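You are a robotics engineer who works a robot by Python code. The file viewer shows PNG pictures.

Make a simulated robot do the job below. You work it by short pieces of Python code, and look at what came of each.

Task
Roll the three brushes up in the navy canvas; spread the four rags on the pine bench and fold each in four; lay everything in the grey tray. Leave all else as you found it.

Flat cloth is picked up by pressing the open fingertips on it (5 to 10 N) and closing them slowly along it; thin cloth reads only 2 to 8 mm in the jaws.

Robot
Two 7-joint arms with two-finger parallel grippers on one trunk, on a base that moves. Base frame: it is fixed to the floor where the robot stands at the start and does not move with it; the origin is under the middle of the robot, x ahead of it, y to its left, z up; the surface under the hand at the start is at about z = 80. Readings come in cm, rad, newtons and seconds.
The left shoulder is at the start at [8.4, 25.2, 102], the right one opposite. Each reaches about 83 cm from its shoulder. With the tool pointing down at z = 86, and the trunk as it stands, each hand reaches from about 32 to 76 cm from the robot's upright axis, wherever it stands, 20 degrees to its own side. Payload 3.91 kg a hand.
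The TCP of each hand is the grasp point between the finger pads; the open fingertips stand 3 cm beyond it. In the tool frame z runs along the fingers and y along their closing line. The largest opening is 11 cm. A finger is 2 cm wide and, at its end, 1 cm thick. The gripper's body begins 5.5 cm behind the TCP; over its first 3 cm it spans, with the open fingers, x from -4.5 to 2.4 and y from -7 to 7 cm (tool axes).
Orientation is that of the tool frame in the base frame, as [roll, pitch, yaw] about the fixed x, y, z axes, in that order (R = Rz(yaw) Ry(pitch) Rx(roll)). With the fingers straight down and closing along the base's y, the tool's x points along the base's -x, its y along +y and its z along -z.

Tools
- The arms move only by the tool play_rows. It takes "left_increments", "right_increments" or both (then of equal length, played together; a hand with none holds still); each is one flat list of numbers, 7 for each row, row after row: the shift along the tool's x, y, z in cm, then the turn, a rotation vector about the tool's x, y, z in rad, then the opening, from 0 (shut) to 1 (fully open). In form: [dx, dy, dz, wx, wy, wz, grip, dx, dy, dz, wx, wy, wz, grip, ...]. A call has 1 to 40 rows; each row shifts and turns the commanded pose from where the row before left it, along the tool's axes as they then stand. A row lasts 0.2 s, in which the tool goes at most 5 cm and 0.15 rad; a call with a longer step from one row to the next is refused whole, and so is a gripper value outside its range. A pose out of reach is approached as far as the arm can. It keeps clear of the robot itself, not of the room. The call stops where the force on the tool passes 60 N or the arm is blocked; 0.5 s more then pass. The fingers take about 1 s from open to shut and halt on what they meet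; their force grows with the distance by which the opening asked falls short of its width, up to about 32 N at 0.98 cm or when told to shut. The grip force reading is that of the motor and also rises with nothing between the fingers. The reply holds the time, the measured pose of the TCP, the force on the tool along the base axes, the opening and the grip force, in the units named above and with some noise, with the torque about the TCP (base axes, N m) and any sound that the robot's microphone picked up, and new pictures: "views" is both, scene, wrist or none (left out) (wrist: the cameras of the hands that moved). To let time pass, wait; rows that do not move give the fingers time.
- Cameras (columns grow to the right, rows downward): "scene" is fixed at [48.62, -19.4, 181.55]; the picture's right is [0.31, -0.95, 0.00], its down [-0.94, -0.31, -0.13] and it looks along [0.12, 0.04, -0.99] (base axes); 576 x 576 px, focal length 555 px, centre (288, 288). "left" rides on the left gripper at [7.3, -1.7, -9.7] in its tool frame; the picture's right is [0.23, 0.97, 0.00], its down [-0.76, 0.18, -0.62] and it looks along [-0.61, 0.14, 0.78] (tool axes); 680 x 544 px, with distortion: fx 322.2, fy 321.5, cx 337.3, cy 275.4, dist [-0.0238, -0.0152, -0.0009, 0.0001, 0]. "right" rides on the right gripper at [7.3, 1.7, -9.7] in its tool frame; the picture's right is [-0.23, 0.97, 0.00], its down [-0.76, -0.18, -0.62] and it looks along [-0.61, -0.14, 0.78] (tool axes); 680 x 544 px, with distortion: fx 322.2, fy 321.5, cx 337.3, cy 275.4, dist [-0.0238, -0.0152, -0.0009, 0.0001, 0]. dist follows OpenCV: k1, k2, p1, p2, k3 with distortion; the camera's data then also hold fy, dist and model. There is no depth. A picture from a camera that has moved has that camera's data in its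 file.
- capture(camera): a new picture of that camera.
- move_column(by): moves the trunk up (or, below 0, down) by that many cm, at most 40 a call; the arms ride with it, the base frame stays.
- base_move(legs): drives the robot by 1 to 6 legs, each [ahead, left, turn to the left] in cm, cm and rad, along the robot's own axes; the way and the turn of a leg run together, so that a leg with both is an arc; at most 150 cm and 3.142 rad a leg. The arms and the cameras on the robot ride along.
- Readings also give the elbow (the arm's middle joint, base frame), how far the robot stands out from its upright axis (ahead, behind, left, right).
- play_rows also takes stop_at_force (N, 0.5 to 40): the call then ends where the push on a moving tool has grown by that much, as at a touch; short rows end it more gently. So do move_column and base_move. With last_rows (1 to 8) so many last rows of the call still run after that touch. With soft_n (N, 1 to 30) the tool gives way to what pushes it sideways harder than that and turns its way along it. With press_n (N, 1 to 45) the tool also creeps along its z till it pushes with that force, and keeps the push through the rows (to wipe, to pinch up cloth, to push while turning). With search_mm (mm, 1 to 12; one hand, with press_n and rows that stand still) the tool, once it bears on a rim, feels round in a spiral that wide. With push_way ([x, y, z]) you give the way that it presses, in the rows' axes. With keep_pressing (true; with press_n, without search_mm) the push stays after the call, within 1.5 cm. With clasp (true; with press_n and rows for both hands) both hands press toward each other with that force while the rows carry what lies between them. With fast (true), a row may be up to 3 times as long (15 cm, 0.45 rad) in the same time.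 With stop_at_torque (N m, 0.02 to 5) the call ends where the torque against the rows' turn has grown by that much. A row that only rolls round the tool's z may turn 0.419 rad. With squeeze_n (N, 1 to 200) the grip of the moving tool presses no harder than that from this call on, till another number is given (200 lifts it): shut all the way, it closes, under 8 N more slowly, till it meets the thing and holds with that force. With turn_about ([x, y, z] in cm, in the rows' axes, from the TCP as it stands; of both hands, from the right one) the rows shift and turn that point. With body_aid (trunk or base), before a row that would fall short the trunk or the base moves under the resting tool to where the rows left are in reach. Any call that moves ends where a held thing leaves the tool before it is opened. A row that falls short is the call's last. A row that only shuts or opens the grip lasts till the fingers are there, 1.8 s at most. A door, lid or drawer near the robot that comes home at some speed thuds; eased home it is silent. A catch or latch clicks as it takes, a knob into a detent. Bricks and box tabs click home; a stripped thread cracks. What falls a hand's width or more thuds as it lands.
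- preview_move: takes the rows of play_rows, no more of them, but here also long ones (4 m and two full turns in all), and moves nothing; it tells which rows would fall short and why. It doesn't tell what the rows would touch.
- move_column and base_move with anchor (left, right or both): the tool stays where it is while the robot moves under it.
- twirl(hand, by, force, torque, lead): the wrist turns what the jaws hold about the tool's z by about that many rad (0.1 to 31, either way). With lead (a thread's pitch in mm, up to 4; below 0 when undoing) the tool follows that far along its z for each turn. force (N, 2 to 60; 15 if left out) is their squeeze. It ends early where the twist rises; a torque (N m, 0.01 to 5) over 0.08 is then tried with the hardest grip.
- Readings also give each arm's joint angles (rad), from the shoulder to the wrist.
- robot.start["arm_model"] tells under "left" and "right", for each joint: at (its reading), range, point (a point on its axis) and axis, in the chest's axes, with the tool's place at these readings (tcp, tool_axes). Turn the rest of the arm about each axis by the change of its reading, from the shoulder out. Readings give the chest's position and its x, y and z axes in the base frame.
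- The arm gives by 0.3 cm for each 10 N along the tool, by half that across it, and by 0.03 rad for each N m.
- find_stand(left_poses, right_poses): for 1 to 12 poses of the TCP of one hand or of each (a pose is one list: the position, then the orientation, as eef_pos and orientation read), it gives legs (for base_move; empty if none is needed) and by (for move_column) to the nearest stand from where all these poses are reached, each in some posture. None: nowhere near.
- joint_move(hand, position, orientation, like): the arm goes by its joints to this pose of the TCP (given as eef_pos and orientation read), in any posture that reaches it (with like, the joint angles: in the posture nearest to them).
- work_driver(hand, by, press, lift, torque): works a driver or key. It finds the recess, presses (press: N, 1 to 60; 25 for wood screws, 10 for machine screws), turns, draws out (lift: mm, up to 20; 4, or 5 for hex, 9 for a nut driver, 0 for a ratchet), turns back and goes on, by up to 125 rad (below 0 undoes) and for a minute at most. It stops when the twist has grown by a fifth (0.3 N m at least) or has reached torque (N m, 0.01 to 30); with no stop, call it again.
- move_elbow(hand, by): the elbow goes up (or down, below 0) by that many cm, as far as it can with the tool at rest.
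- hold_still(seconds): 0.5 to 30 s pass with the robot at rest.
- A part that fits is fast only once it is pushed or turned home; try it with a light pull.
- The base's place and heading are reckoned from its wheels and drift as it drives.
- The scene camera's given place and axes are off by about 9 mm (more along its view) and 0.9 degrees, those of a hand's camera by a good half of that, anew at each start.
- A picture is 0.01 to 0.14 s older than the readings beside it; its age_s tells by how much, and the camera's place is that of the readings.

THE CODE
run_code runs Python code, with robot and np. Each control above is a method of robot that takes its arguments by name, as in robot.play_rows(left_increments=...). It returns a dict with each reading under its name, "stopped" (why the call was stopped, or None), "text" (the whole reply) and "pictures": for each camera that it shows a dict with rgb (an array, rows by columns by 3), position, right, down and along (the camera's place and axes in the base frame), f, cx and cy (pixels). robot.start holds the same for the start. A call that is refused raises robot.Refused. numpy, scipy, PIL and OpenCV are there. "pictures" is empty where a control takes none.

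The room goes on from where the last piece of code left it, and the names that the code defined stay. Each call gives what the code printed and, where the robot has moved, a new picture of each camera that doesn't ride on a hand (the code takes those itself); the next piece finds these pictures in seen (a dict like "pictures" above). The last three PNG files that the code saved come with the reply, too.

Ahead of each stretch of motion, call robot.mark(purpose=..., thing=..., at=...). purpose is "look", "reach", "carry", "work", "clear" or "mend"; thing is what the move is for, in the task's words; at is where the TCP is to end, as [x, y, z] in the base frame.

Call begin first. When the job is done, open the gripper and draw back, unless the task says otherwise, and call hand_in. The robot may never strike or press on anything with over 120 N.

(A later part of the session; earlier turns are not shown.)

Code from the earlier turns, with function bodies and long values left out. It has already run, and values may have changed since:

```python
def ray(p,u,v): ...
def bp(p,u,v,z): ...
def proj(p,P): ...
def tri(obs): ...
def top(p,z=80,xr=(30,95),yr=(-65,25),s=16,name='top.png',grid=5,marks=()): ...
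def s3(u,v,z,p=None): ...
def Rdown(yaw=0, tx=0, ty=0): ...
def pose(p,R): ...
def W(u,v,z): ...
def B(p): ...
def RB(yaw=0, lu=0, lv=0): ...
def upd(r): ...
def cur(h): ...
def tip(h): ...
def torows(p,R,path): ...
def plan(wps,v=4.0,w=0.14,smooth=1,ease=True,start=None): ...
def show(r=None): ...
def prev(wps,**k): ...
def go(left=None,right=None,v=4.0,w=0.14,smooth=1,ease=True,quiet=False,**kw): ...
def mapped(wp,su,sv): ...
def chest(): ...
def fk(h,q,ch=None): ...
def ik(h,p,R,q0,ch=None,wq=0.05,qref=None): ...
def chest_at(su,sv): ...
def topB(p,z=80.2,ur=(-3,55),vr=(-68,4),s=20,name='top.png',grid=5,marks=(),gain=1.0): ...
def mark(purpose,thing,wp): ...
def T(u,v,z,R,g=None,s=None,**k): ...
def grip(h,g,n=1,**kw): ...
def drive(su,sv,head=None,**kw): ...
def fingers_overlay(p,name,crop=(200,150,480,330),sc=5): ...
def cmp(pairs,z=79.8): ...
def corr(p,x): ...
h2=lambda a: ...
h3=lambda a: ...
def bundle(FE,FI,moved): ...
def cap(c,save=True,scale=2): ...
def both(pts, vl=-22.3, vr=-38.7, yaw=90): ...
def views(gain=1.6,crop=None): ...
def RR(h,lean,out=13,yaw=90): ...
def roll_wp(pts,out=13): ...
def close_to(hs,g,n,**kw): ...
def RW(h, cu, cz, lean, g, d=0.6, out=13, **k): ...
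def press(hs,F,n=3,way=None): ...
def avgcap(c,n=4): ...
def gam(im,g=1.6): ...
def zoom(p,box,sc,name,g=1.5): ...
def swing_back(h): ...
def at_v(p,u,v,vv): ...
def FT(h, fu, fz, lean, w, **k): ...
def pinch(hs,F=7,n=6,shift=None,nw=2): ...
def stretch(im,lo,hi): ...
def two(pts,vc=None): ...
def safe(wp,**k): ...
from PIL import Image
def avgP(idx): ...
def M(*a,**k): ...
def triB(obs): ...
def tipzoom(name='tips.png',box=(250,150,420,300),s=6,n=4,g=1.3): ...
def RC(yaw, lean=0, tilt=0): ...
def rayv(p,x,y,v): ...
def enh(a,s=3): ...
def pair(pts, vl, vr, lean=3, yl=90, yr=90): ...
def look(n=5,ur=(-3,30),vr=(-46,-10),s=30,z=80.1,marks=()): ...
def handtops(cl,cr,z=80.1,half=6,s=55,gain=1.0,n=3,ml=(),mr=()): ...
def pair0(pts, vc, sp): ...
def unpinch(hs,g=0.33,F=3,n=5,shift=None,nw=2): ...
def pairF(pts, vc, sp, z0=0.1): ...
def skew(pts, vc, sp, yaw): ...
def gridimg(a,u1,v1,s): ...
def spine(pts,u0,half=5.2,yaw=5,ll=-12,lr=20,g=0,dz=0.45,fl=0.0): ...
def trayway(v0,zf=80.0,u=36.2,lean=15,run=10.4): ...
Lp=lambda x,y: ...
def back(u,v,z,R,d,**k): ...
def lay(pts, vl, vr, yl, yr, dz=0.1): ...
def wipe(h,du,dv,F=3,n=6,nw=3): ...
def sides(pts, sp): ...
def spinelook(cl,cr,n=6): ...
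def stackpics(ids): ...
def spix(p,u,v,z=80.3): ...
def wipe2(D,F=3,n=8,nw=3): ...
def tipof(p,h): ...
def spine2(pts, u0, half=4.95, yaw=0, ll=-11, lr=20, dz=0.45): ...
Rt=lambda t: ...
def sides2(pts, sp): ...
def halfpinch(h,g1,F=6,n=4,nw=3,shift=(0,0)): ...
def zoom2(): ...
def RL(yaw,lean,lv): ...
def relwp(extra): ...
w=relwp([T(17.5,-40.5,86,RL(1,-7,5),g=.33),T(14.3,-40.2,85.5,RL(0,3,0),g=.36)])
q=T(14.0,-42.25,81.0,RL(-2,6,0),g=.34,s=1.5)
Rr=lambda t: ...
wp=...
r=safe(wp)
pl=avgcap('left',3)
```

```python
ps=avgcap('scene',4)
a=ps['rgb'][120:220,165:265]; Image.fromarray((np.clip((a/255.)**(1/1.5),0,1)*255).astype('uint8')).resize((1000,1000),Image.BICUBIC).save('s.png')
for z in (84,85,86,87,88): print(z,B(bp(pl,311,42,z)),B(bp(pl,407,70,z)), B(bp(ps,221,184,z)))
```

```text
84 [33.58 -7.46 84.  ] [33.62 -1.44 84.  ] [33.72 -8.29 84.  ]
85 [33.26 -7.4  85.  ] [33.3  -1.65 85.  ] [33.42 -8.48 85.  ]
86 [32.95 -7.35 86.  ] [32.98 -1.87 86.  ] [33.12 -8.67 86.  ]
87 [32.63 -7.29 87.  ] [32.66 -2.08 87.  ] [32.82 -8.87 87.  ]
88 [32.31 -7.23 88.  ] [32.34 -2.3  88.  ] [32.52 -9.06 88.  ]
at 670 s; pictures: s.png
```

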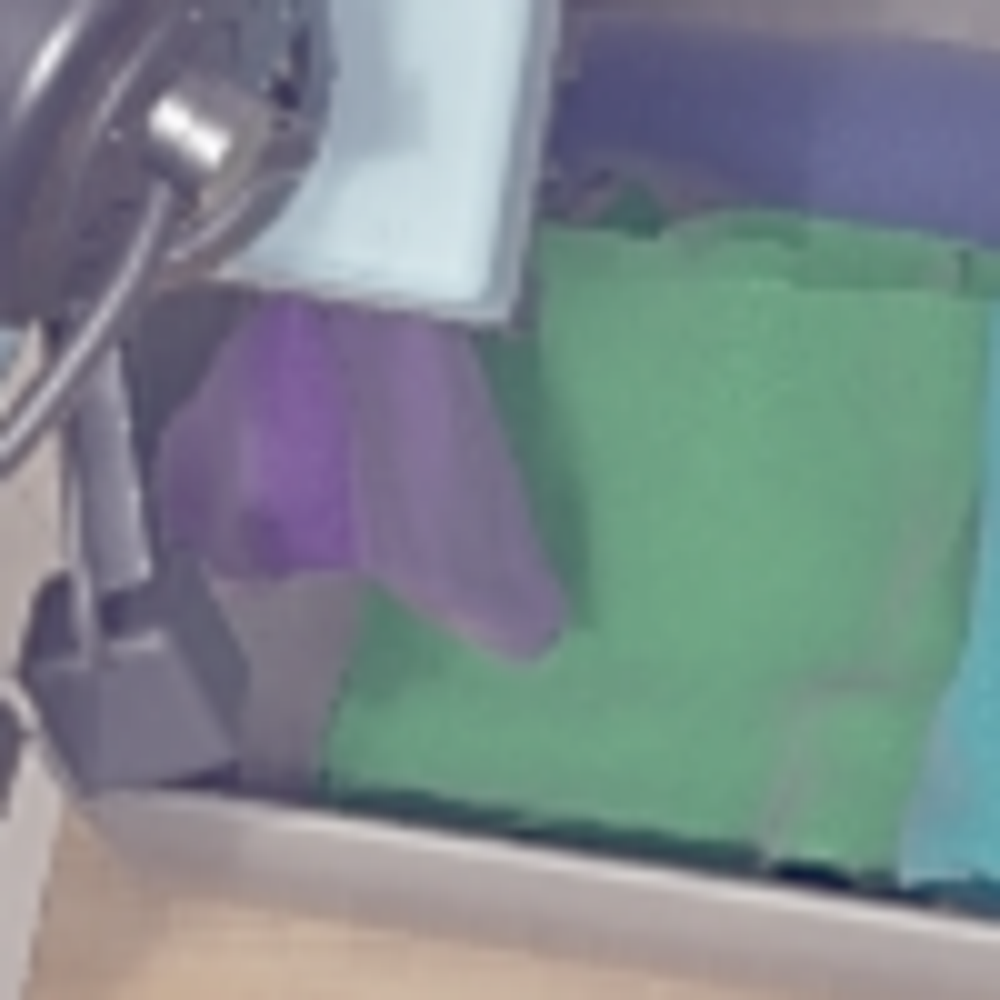

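```python
wp={'left':[T(36.6,-4.6,94.4,Rr(-2),g=0,s=1.3),T(36.6,-3.2,93.0,Rr(-10),g=0,s=1.2),T(36.6,-3.8,92.2,Rr(-13),g=0,s=1.0),T(36.6,-8.3,90.2,Rr(-13),g=0,s=1.5)]}
mark('carry','purple rag',wp['left'][-1])
r=safe(wp)
def lk():
    pl=avgcap('left',3); Image.fromarray((np.clip((pl['rgb'][:400]/255.)**(1/1.4),0,1)*255).astype('uint8')).resize((1360,800),Image.LANCZOS).save('l.png')
    ps=avgcap('scene',4)
    a=ps['rgb'][100:230,160:350]; Image.fromarray((np.clip((a/255.)**(1/1.4),0,1)*255).astype('uint8')).resize((1330,910),Image.BICUBIC).save('s.png'); return pl,ps
pl,ps=lk()
```

```text
L tip [36.63 -8.41 90.23] F [-0.6, 0.5, 0.5] w 0.8 gf 26.1 q [ 2.34  0.27 -1.59  0.87 -1.79  1.6  -2.57] elb [  4.   2. 107.]
R tip [ 11.   -57.02  92.03] F [-0.4, 0.0, -0.3] w 2.82 gf 0.0 q [ 2.27  0.96 -1.3   1.95  1.75 -1.87  1.02] elb [ -7. -80. 104.]
t 672.7 stopped None
  > left joints allow a turn about the tool's z of: [0.349, -5.585]
at 673 s; pictures: scene, l.png, s.png
```

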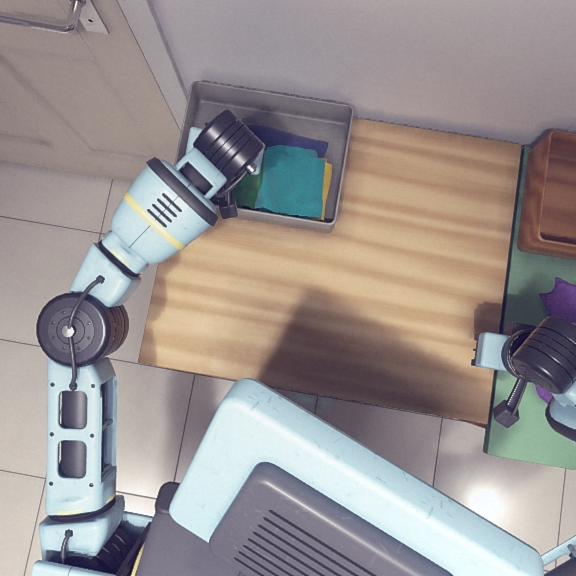

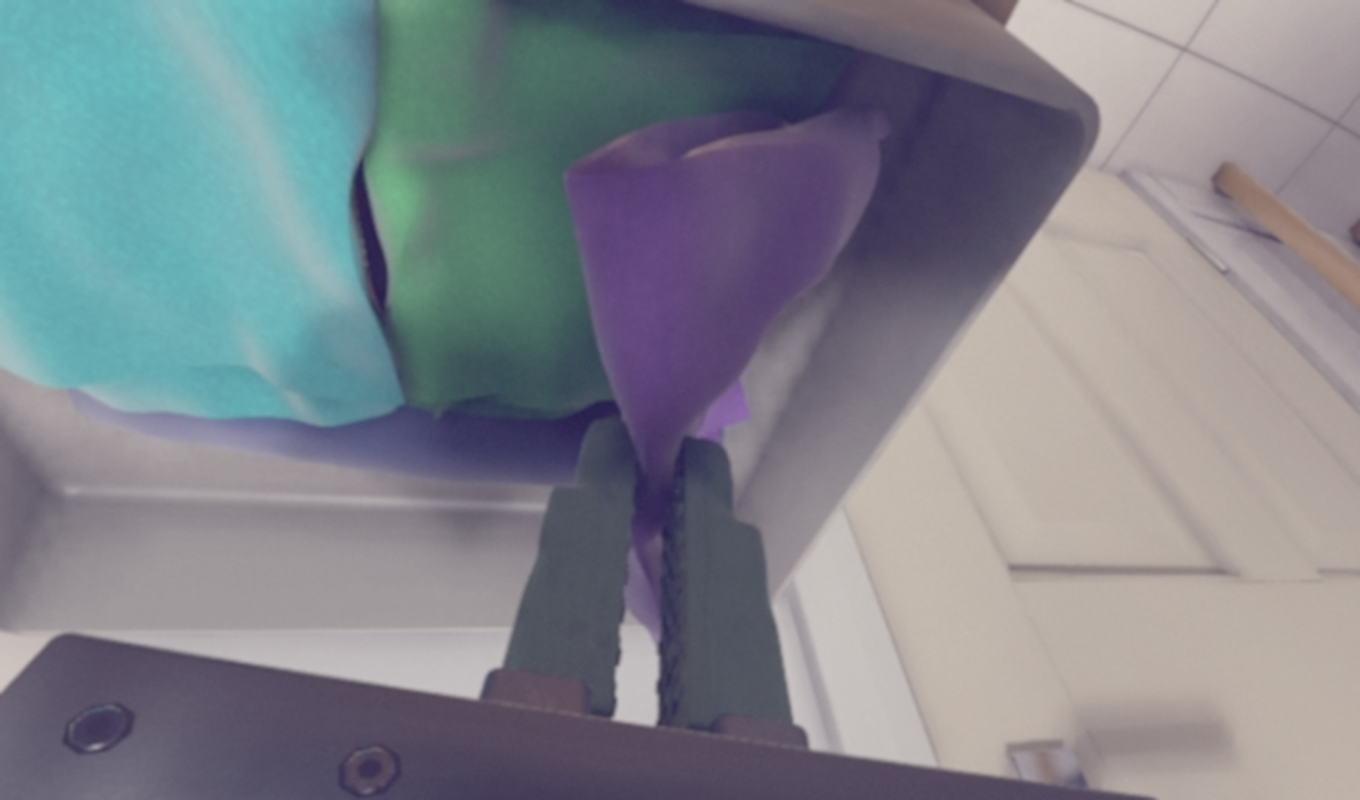

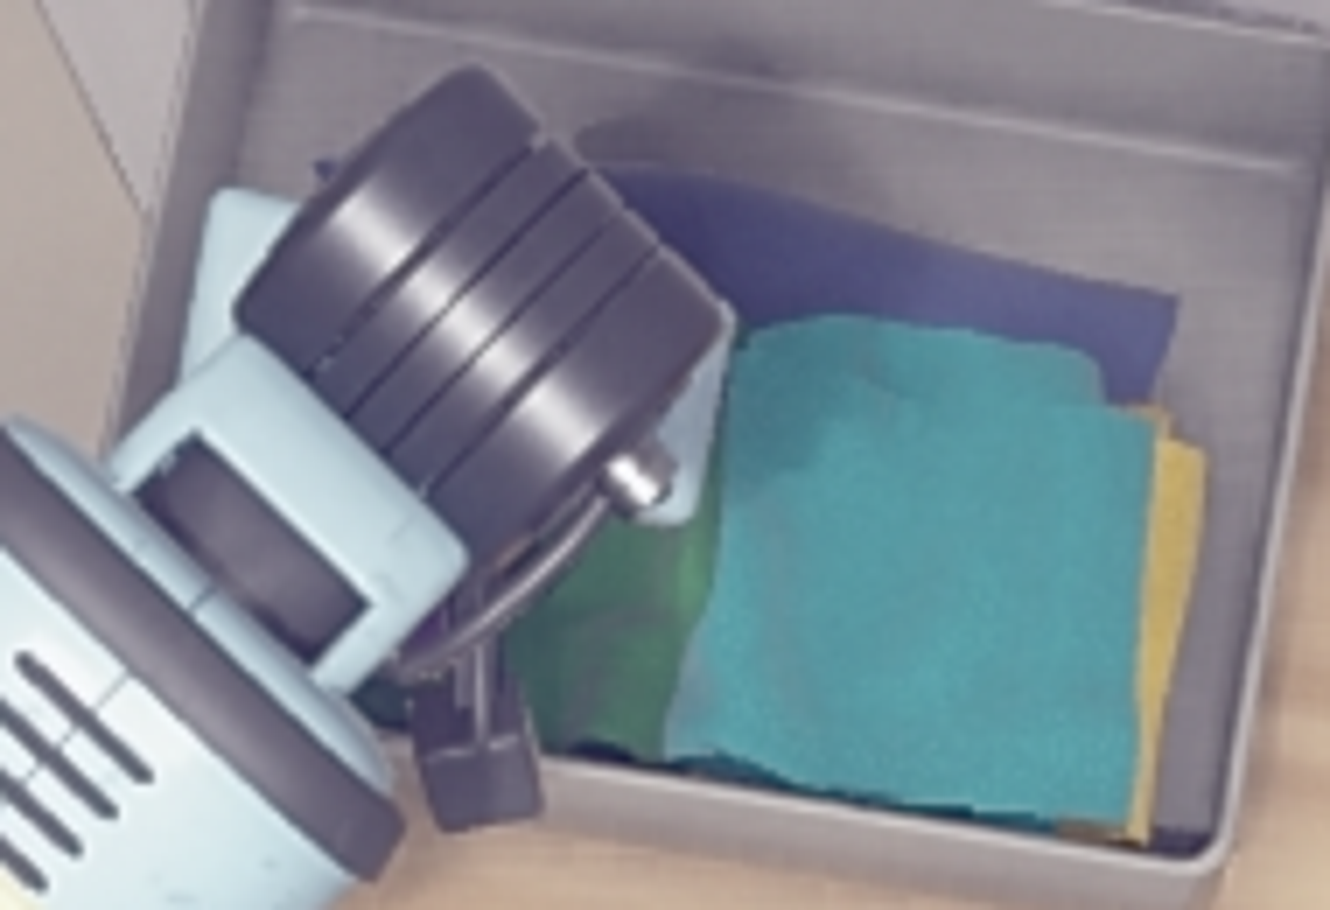

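```python
print(B(bp(pl,374,208,81.8)),B(bp(pl,395,60,81.5)),B(bp(pl,444,63,81.8)))
wp={'left':[T(36.6,-10.7,87.3,Rr(-11),g=0,s=1.6),T(36.6,-12.2,84.8,Rr(-8),g=0,s=1.3),T(36.6,-12.8,83.2,Rr(-5),g=0,s=0.9)]}
mark('carry','purple rag',wp['left'][-1])
r=safe(wp)
pl,ps=lk()
topB(pl,82.3,(28,48),(-20,2),42,'top.png',grid=1,gain=1.5)
```

```text
[42.41 -2.1  81.8 ] [32.35 -4.45 81.5 ] [31.84 -1.86 81.8 ]
L tip [ 36.58 -12.71  83.14] F [-0.1, 0.3, 0.7] w 0.8 gf 26.2 q [ 2.22  0.27 -1.56  0.93 -1.79  1.46 -2.48] elb [  5.   2. 103.]
R tip [ 11.01 -57.03  92.03] F [-0.5, -0.2, -0.3] w 2.82 gf 0.0 q [ 2.27  0.96 -1.3   1.95  1.75 -1.87  1.02] elb [ -7. -80. 104.]
t 675.3 stopped None
  > left joints allow a turn about the tool's z of: [0.524, -5.585]
at 675 s; pictures: scene, l.png, s.png, top.png
```

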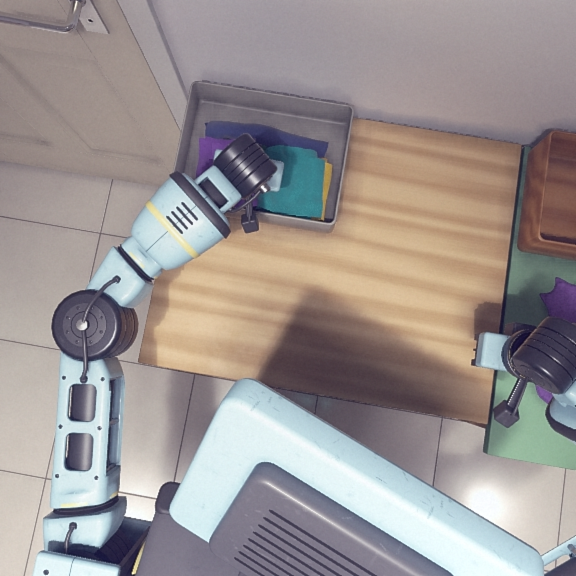

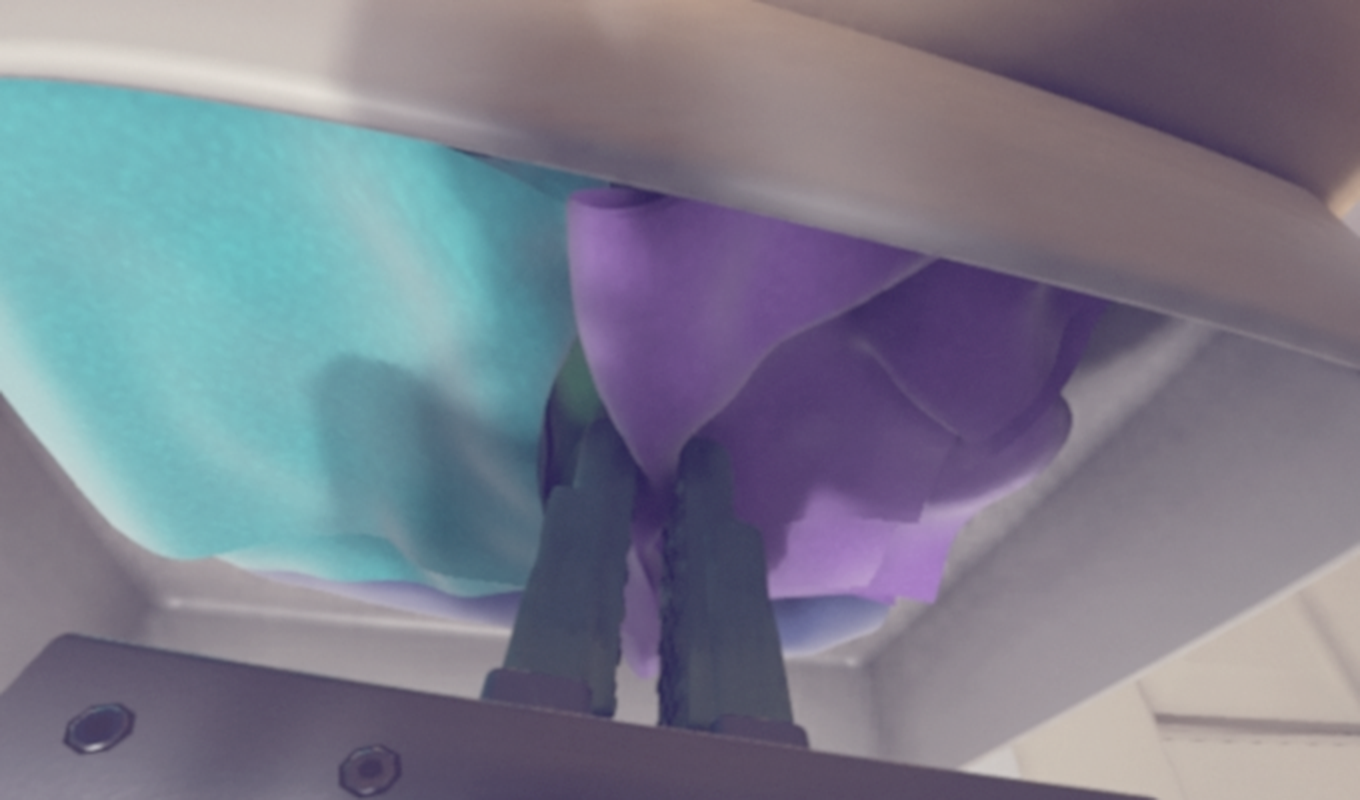

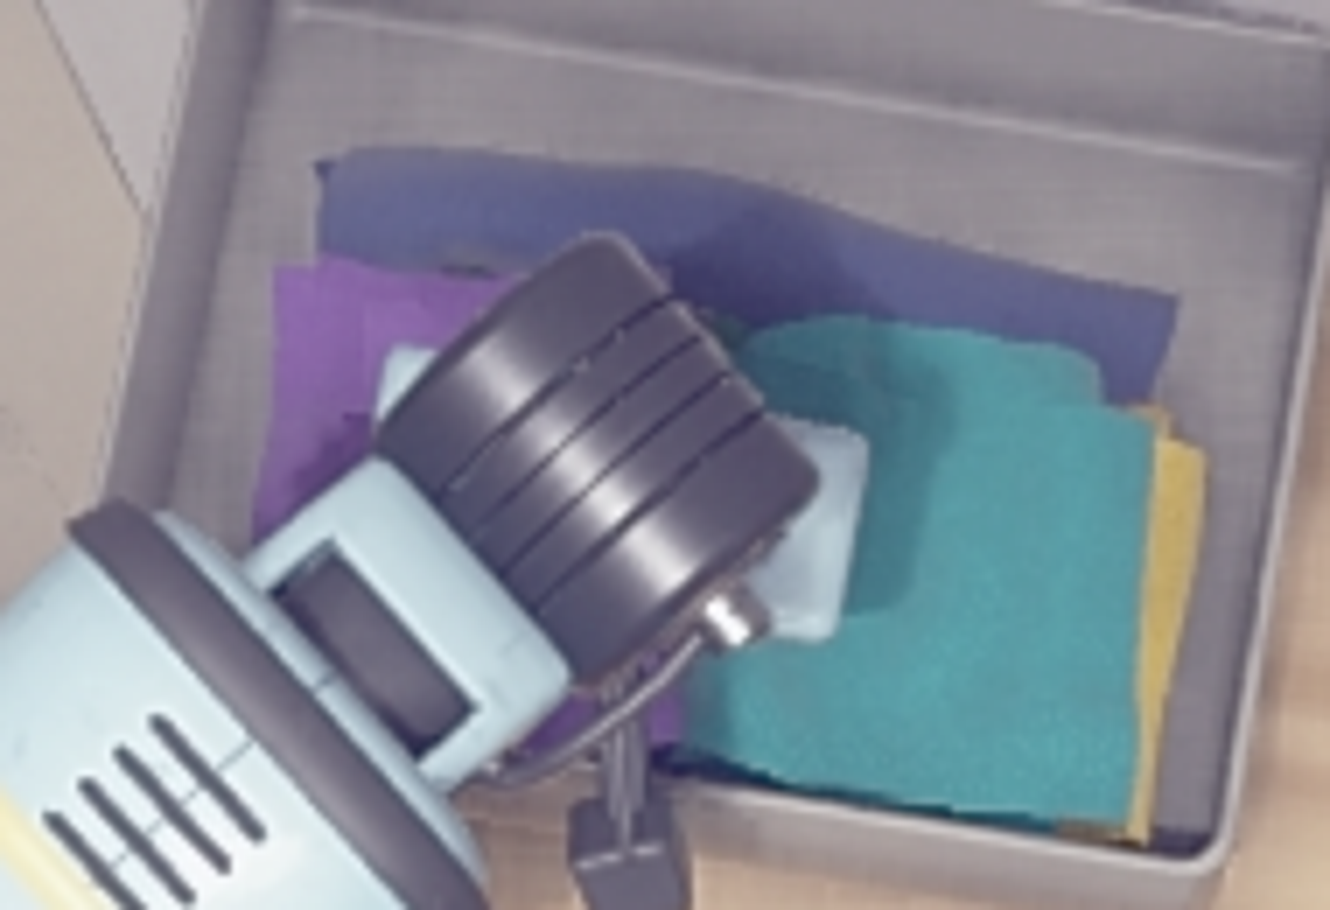

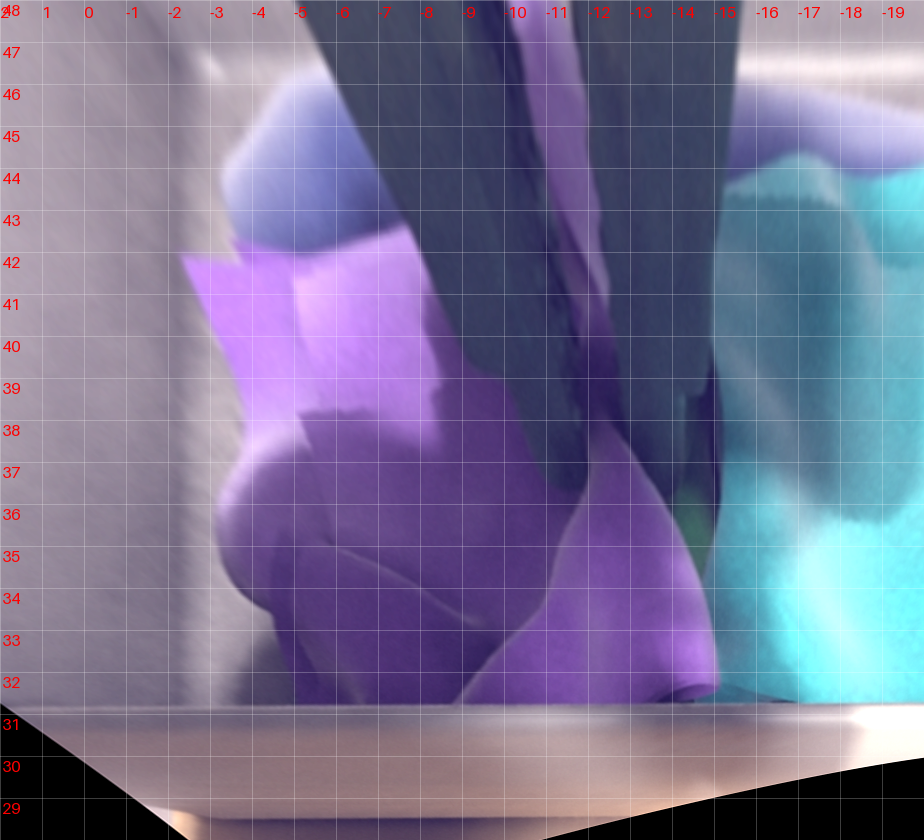

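```python
wp={'left':[T(36.5,-13.1,83.3,Rr(-5),g=.15,n=3),T(35.8,-13.5,87.0,Rr(-5),g=.2,s=1.5),T(35.0,-11,94,RB(0,-12,0),g=.4,s=3)]}
mark('clear','purple rag',wp['left'][-1])
r=safe(wp)
pl,ps=lk()
topB(pl,82.6,(28,50),(-22,2),42,'top.png',grid=1,gain=1.4)
```

```text
L tip [ 35.09 -10.98  93.97] F [-0.3, 0.4, 0.5] w 4.44 gf 0.0 q [ 2.37  0.3  -1.46  0.86 -1.65  1.64 -2.58] elb [  4.   3. 108.]
R tip [ 11.01 -57.03  92.02] F [-0.4, -0.1, -0.3] w 2.82 gf 0.0 q [ 2.27  0.96 -1.3   1.95  1.75 -1.87  1.02] elb [ -7. -80. 104.]
t 677.8 stopped None
  > left joints allow a turn about the tool's z of: [0.349, -5.585]
at 678 s; pictures: scene, l.png, s.png, top.png
```

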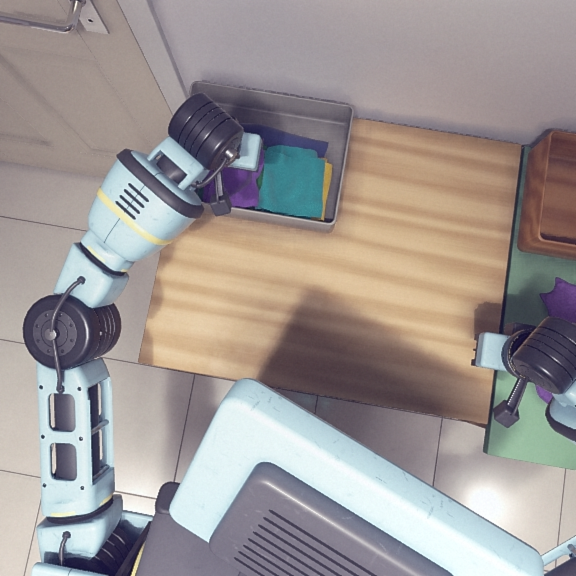

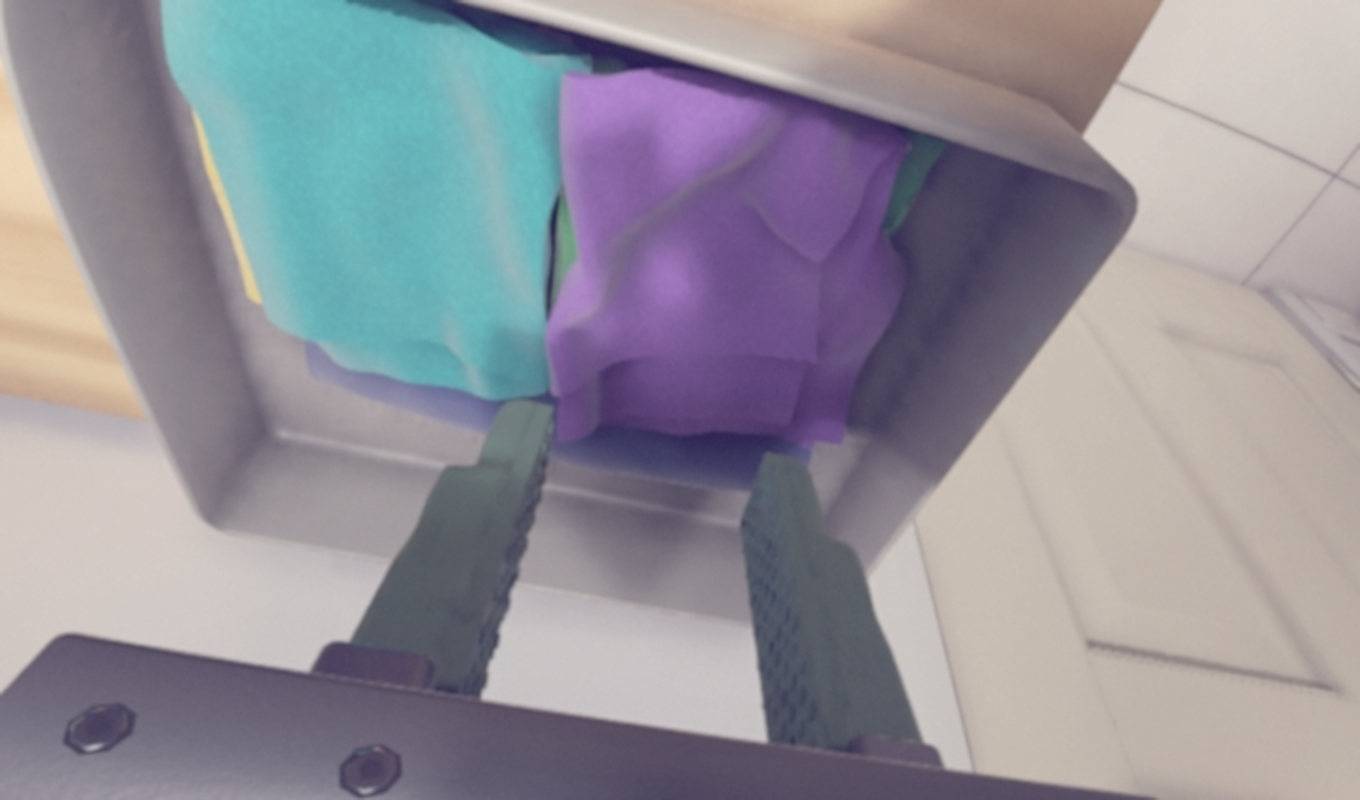

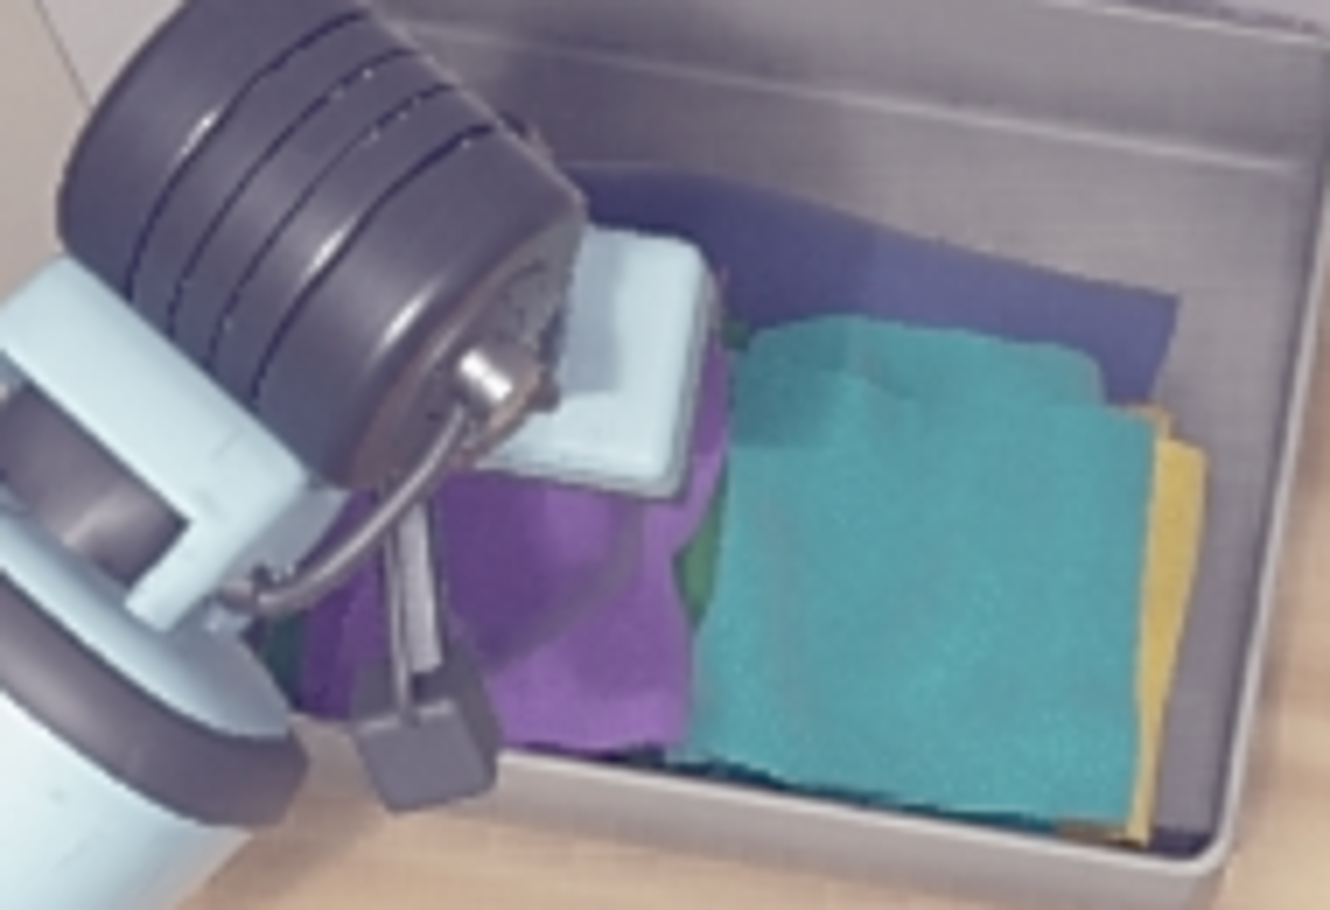

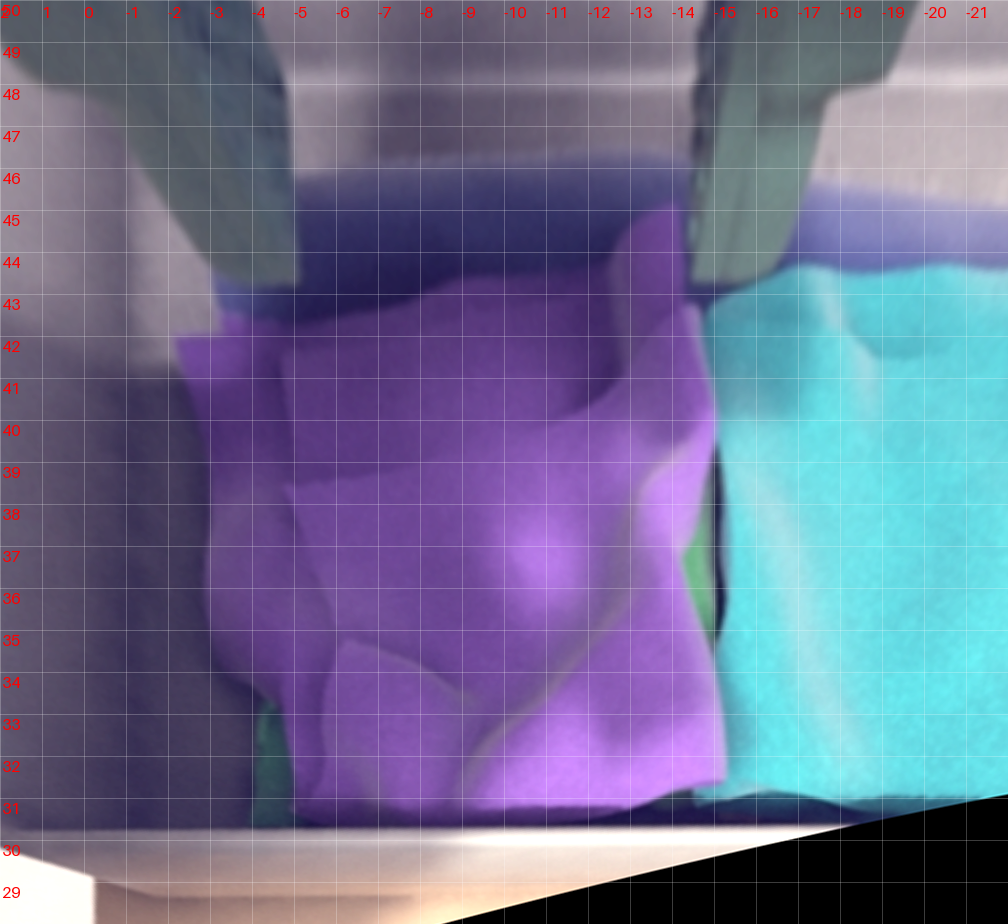

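```python
p1=pl
for lu in (-15,-10,-5,0):
    print(lu,prev({'left':[T(36.8,-6.8,87,RB(0,lu,0),g=0),T(37,-6.7,82,RB(0,lu,0),g=0),T(40,-5.2,82,RB(0,lu,0),g=0)]})[:140])
wp={'left':[T(36.6,-7.2,87.0,RB(0,-10,0),g=0.0,s=2)]}
mark('reach','purple rag',wp['left'][-1])
r=safe(wp)
p2,ps=lk()
for nm,p in (('a',p1),('b',p2)):
    a=p['rgb'][20:320,260:560].astype(float); a=(a-a.min())/(np.percentile(a,95)-a.min()); Image.fromarray((np.clip(a,0,1)**0.7*255).astype('uint8')).resize((900,900),Image.BICUBIC).save('_%s.png'%nm)
Image.fromarray(np.hstack([np.array(Image.open('_a.png')),np.array(Image.open('_b.png'))])).save('ab.png')
import os; os.remove('_a.png'); os.remove('_b.png'); os.remove('s.png')
```

```text
-15 every row is in reach
-10 every row is in reach
-5 left hand would fall short: row 7, 8 (row 7: joint 7 at its end (1 is at the shoulder); short by 1.5 cm and 0.0 rad; no clear posture reache
0 left hand would fall short: row 4, 5, 6, 7, 8 (row 4: joint 7 at its end (1 is at the shoulder); short by 1.1 cm and 0.017 rad; no clear pos
L tip [36.62 -7.18 87.02] F [-0.8, 0.2, 1.0] w 0.0 gf 13.0 q [ 2.26  0.32 -1.49  0.77 -1.67  1.55 -2.7 ] elb [  4.   3. 105.]
R tip [ 11.   -57.03  92.03] F [-0.5, -0.1, -0.2] w 2.82 gf 0.2 q [ 2.27  0.96 -1.3   1.95  1.75 -1.87  1.02] elb [ -7. -80. 104.]
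t 679.6 stopped None
  > left joints allow a turn about the tool's z of: [0.175, -5.585]
at 680 s; pictures: scene, l.png, ab.png
```

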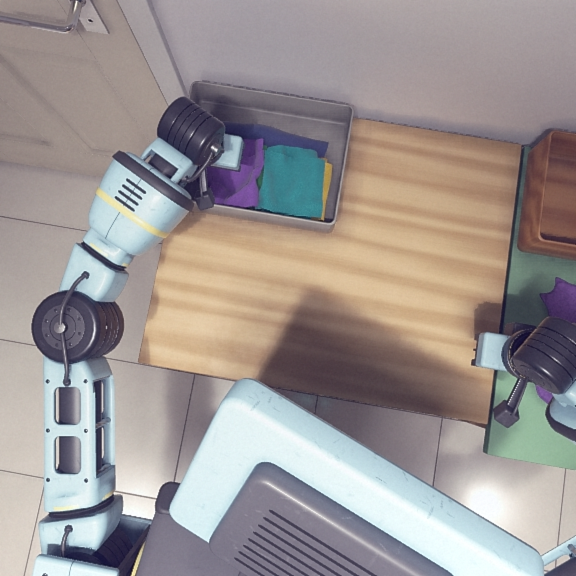

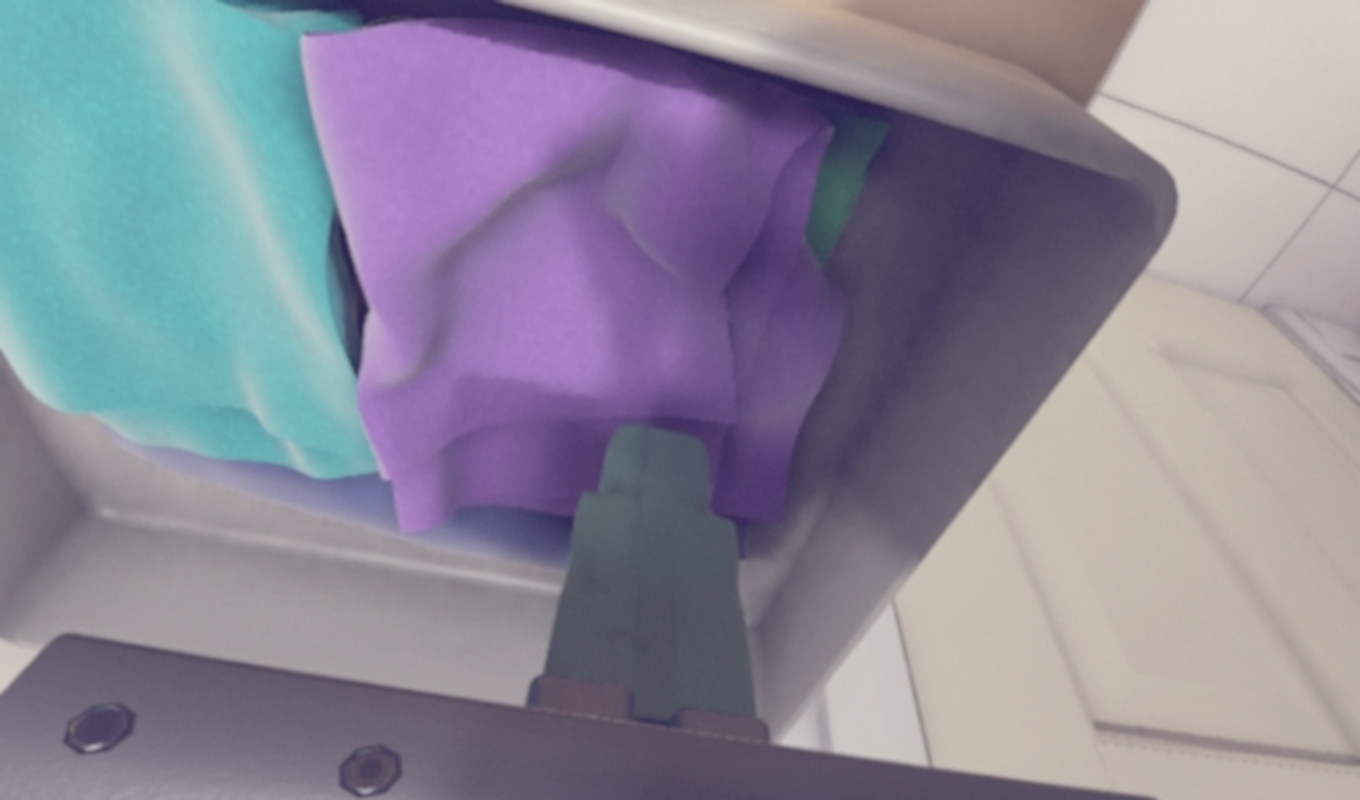

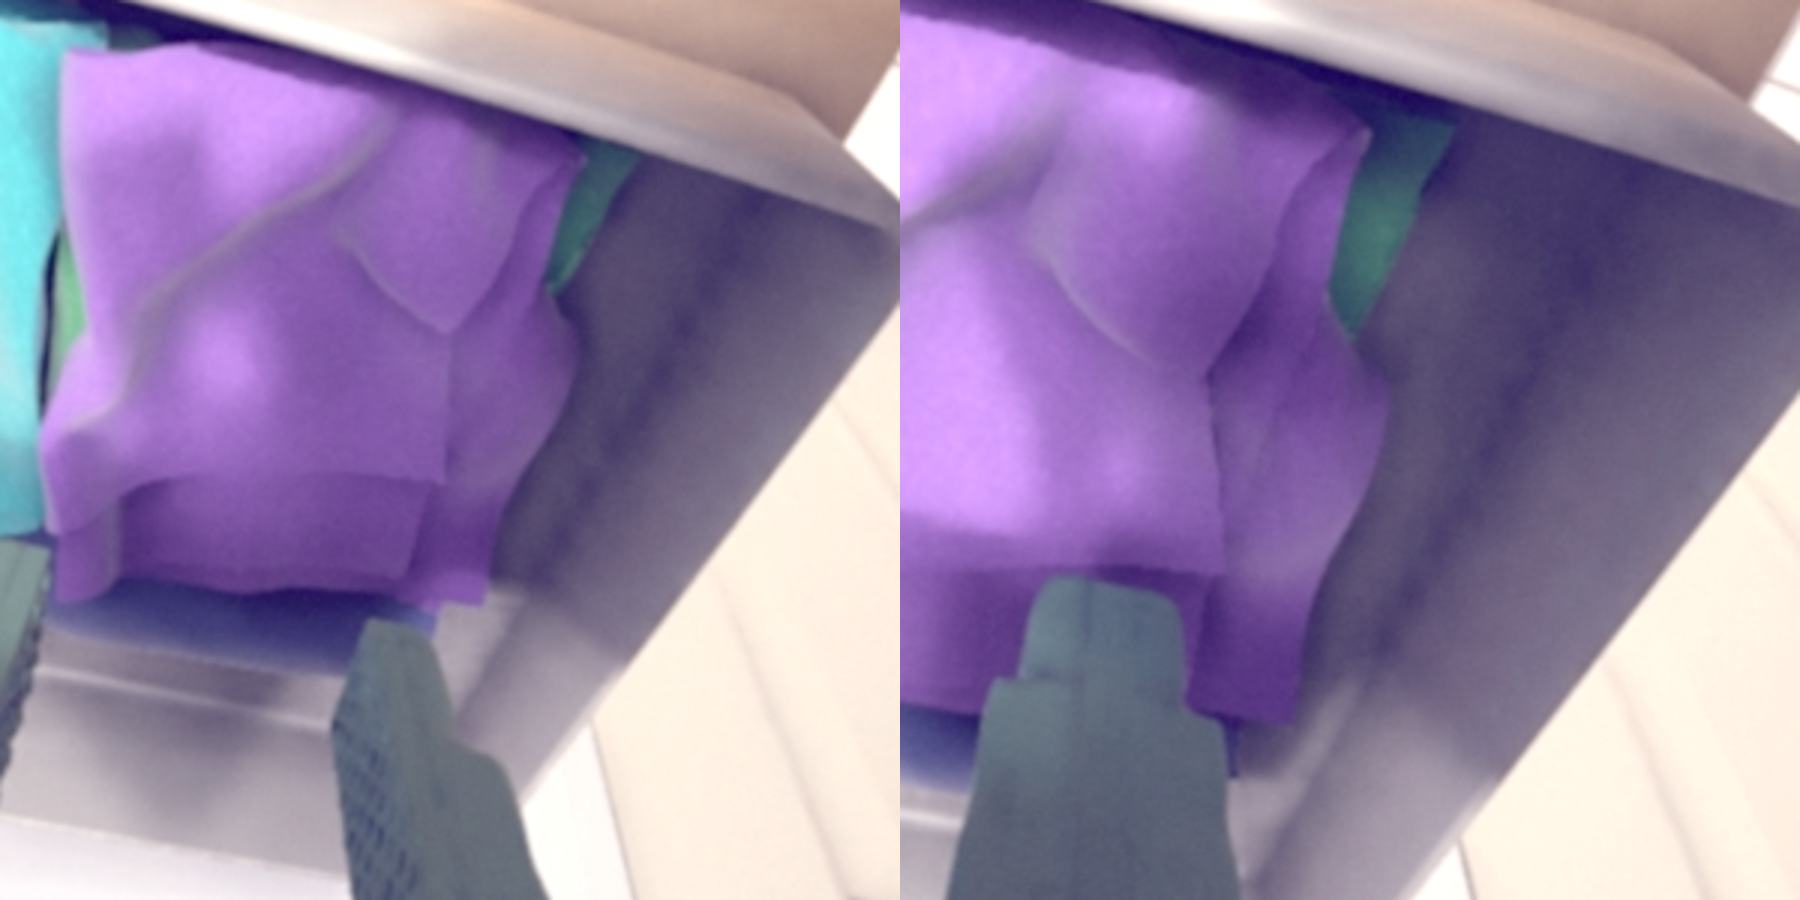

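```python
f=lambda x,y:(260+(x%900)/3-0.33,20+y/3-0.33)
for nm,a,b in [('A top',(445,483),(1224,574)),('C',(485,604),(1293,723)),('pleat',(449,332),(1207,375)),('near corner',(586,157),(1370,131)),('bulge',(578,350),(1388,400)),('green edge',(640,152),(1457,125))]:
    print(nm,triB([(p1,*f(*a)),(p2,*f(*b))]))
print('spine near',triB([(p1,564/2,73/2),(p2,303/2,36/2)]))
print('spine far',triB([(p1,558/2,440/2),(p2,403/2,532/2)]))
```

```text
A top (array([39.01, -4.42, 81.51]), [0.05, 0.05])
C (array([42.42, -1.75, 81.81]), [0.01, 0.01])
pleat (array([35.03, -5.95, 81.6 ]), [0.09, 0.09])
near corner (array([30.66, -4.91, 82.5 ]), [0.03, 0.03])
bulge (array([35.06, -2.45, 80.69]), [0.05, 0.05])
green edge (array([30.57, -3.41, 81.16]), [0.05, 0.05])
spine near (array([ 31.2 , -15.12,  83.33]), [0.01, 0.01])
spine far (array([ 43.68, -13.94,  84.22]), [0.01, 0.01])
at 680 s; pictures: none, as the robot has not moved
```

```python
Rs=RB(0,-10,0)
wp={'left':[T(37.2,-6.5,82.6,Rs,g=0.0,s=1.6),T(37.3,-6.4,81.4,Rs,g=0.0,s=0.5),T(38.5,-5.8,81.4,Rs,g=0.0,s=0.35)]}
mark('work','purple rag',wp['left'][-1])
r=safe(wp)
p3=avgcap('left',3)
def zl(p):
    a=p['rgb'][20:320,200:500].astype(float); a=(a-a.min())/(np.percentile(a,95)-a.min()); Image.fromarray((np.clip(a,0,1)**0.7*255).astype('uint8')).resize((900,900),Image.BICUBIC).save('l.png')
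    topB(p,81.55,(29,47),(-16,2),50,'top.png',grid=1,gain=1.7,marks=[(39.0,-4.42),(42.42,-1.75),(35.03,-5.95)])
zl(p3)
```

```text
L tip [38.49 -5.83 81.48] F [-0.3, -0.1, 0.5] w 0.0 gf 12.7 q [ 2.18  0.27 -1.5   0.62 -1.69  1.45 -2.79] elb [  5.   2. 102.]
R tip [ 11.   -57.03  92.03] F [-0.3, -0.1, -0.3] w 2.82 gf 0.0 q [ 2.27  0.96 -1.3   1.95  1.75 -1.87  1.02] elb [ -7. -80. 104.]
t 682.4 stopped None
  > left joints allow a turn about the tool's z of: [0.175, -5.76]
at 682 s; pictures: scene, l.png, top.png
```

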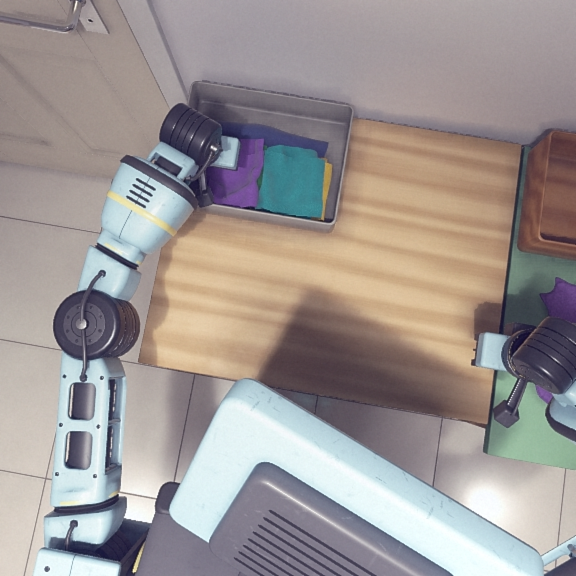

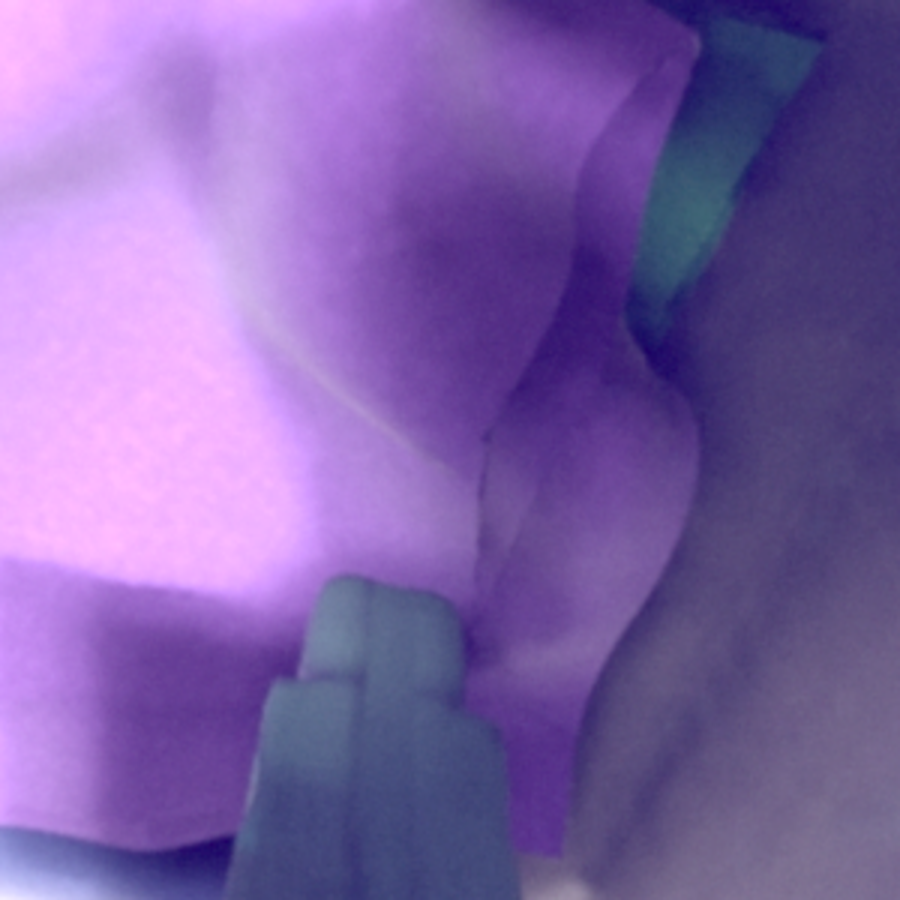

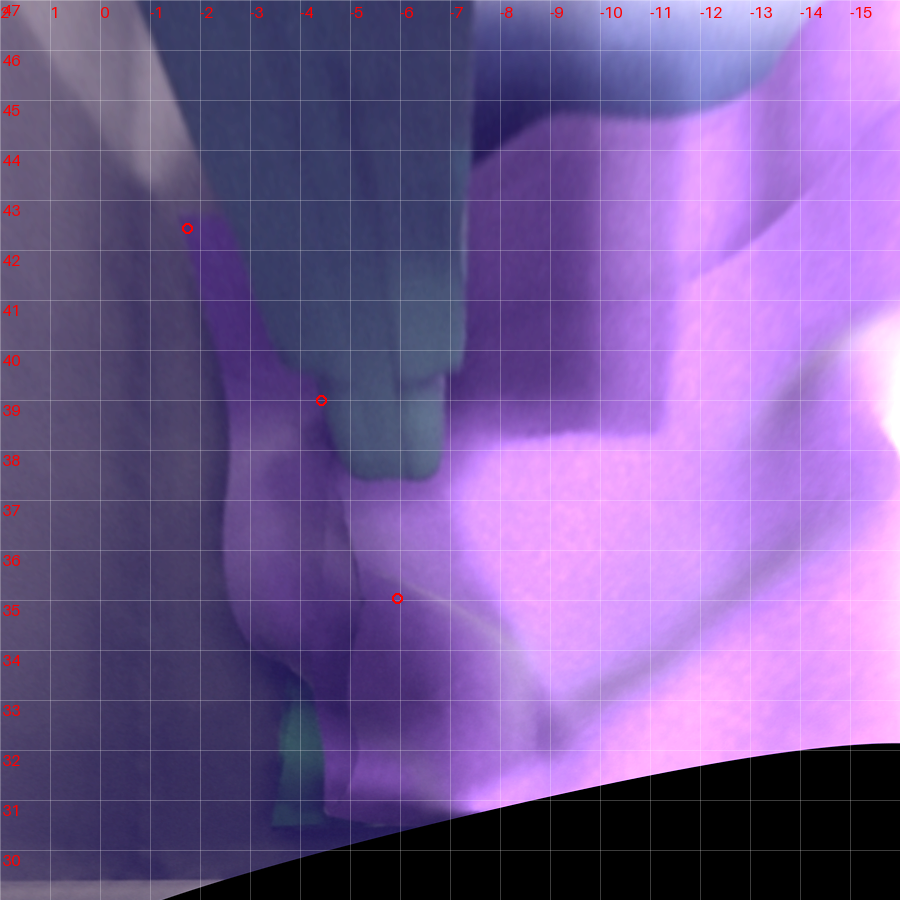

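```python
wp={'left':[T(39.9,-5.0,81.4,Rs,g=0.0,s=0.4),T(39.9,-5.1,82.6,Rs,g=0.0,s=0.8),T(37.5,-9,89,RB(0,-12,0),g=0.0,s=2.5)]}
mark('work','purple rag',wp['left'][0])
r=safe(wp)
p4=avgcap('left',4)
zl(p4)
```

```text
L tip [37.5  -9.04 88.95] F [-0.3, 0.2, 1.2] w 0.0 gf 12.6 q [ 2.31  0.27 -1.55  0.72 -1.61  1.52 -2.7 ] elb [  4.   2. 106.]
R tip [ 11.01 -57.02  92.02] F [-0.3, -0.1, -0.3] w 2.82 gf 0.1 q [ 2.27  0.96 -1.3   1.95  1.75 -1.87  1.02] elb [ -7. -80. 104.]
t 685.4 stopped None
  > left joints allow a turn about the tool's z of: [0.175, -5.585]
at 685 s; pictures: scene, l.png, top.png
```

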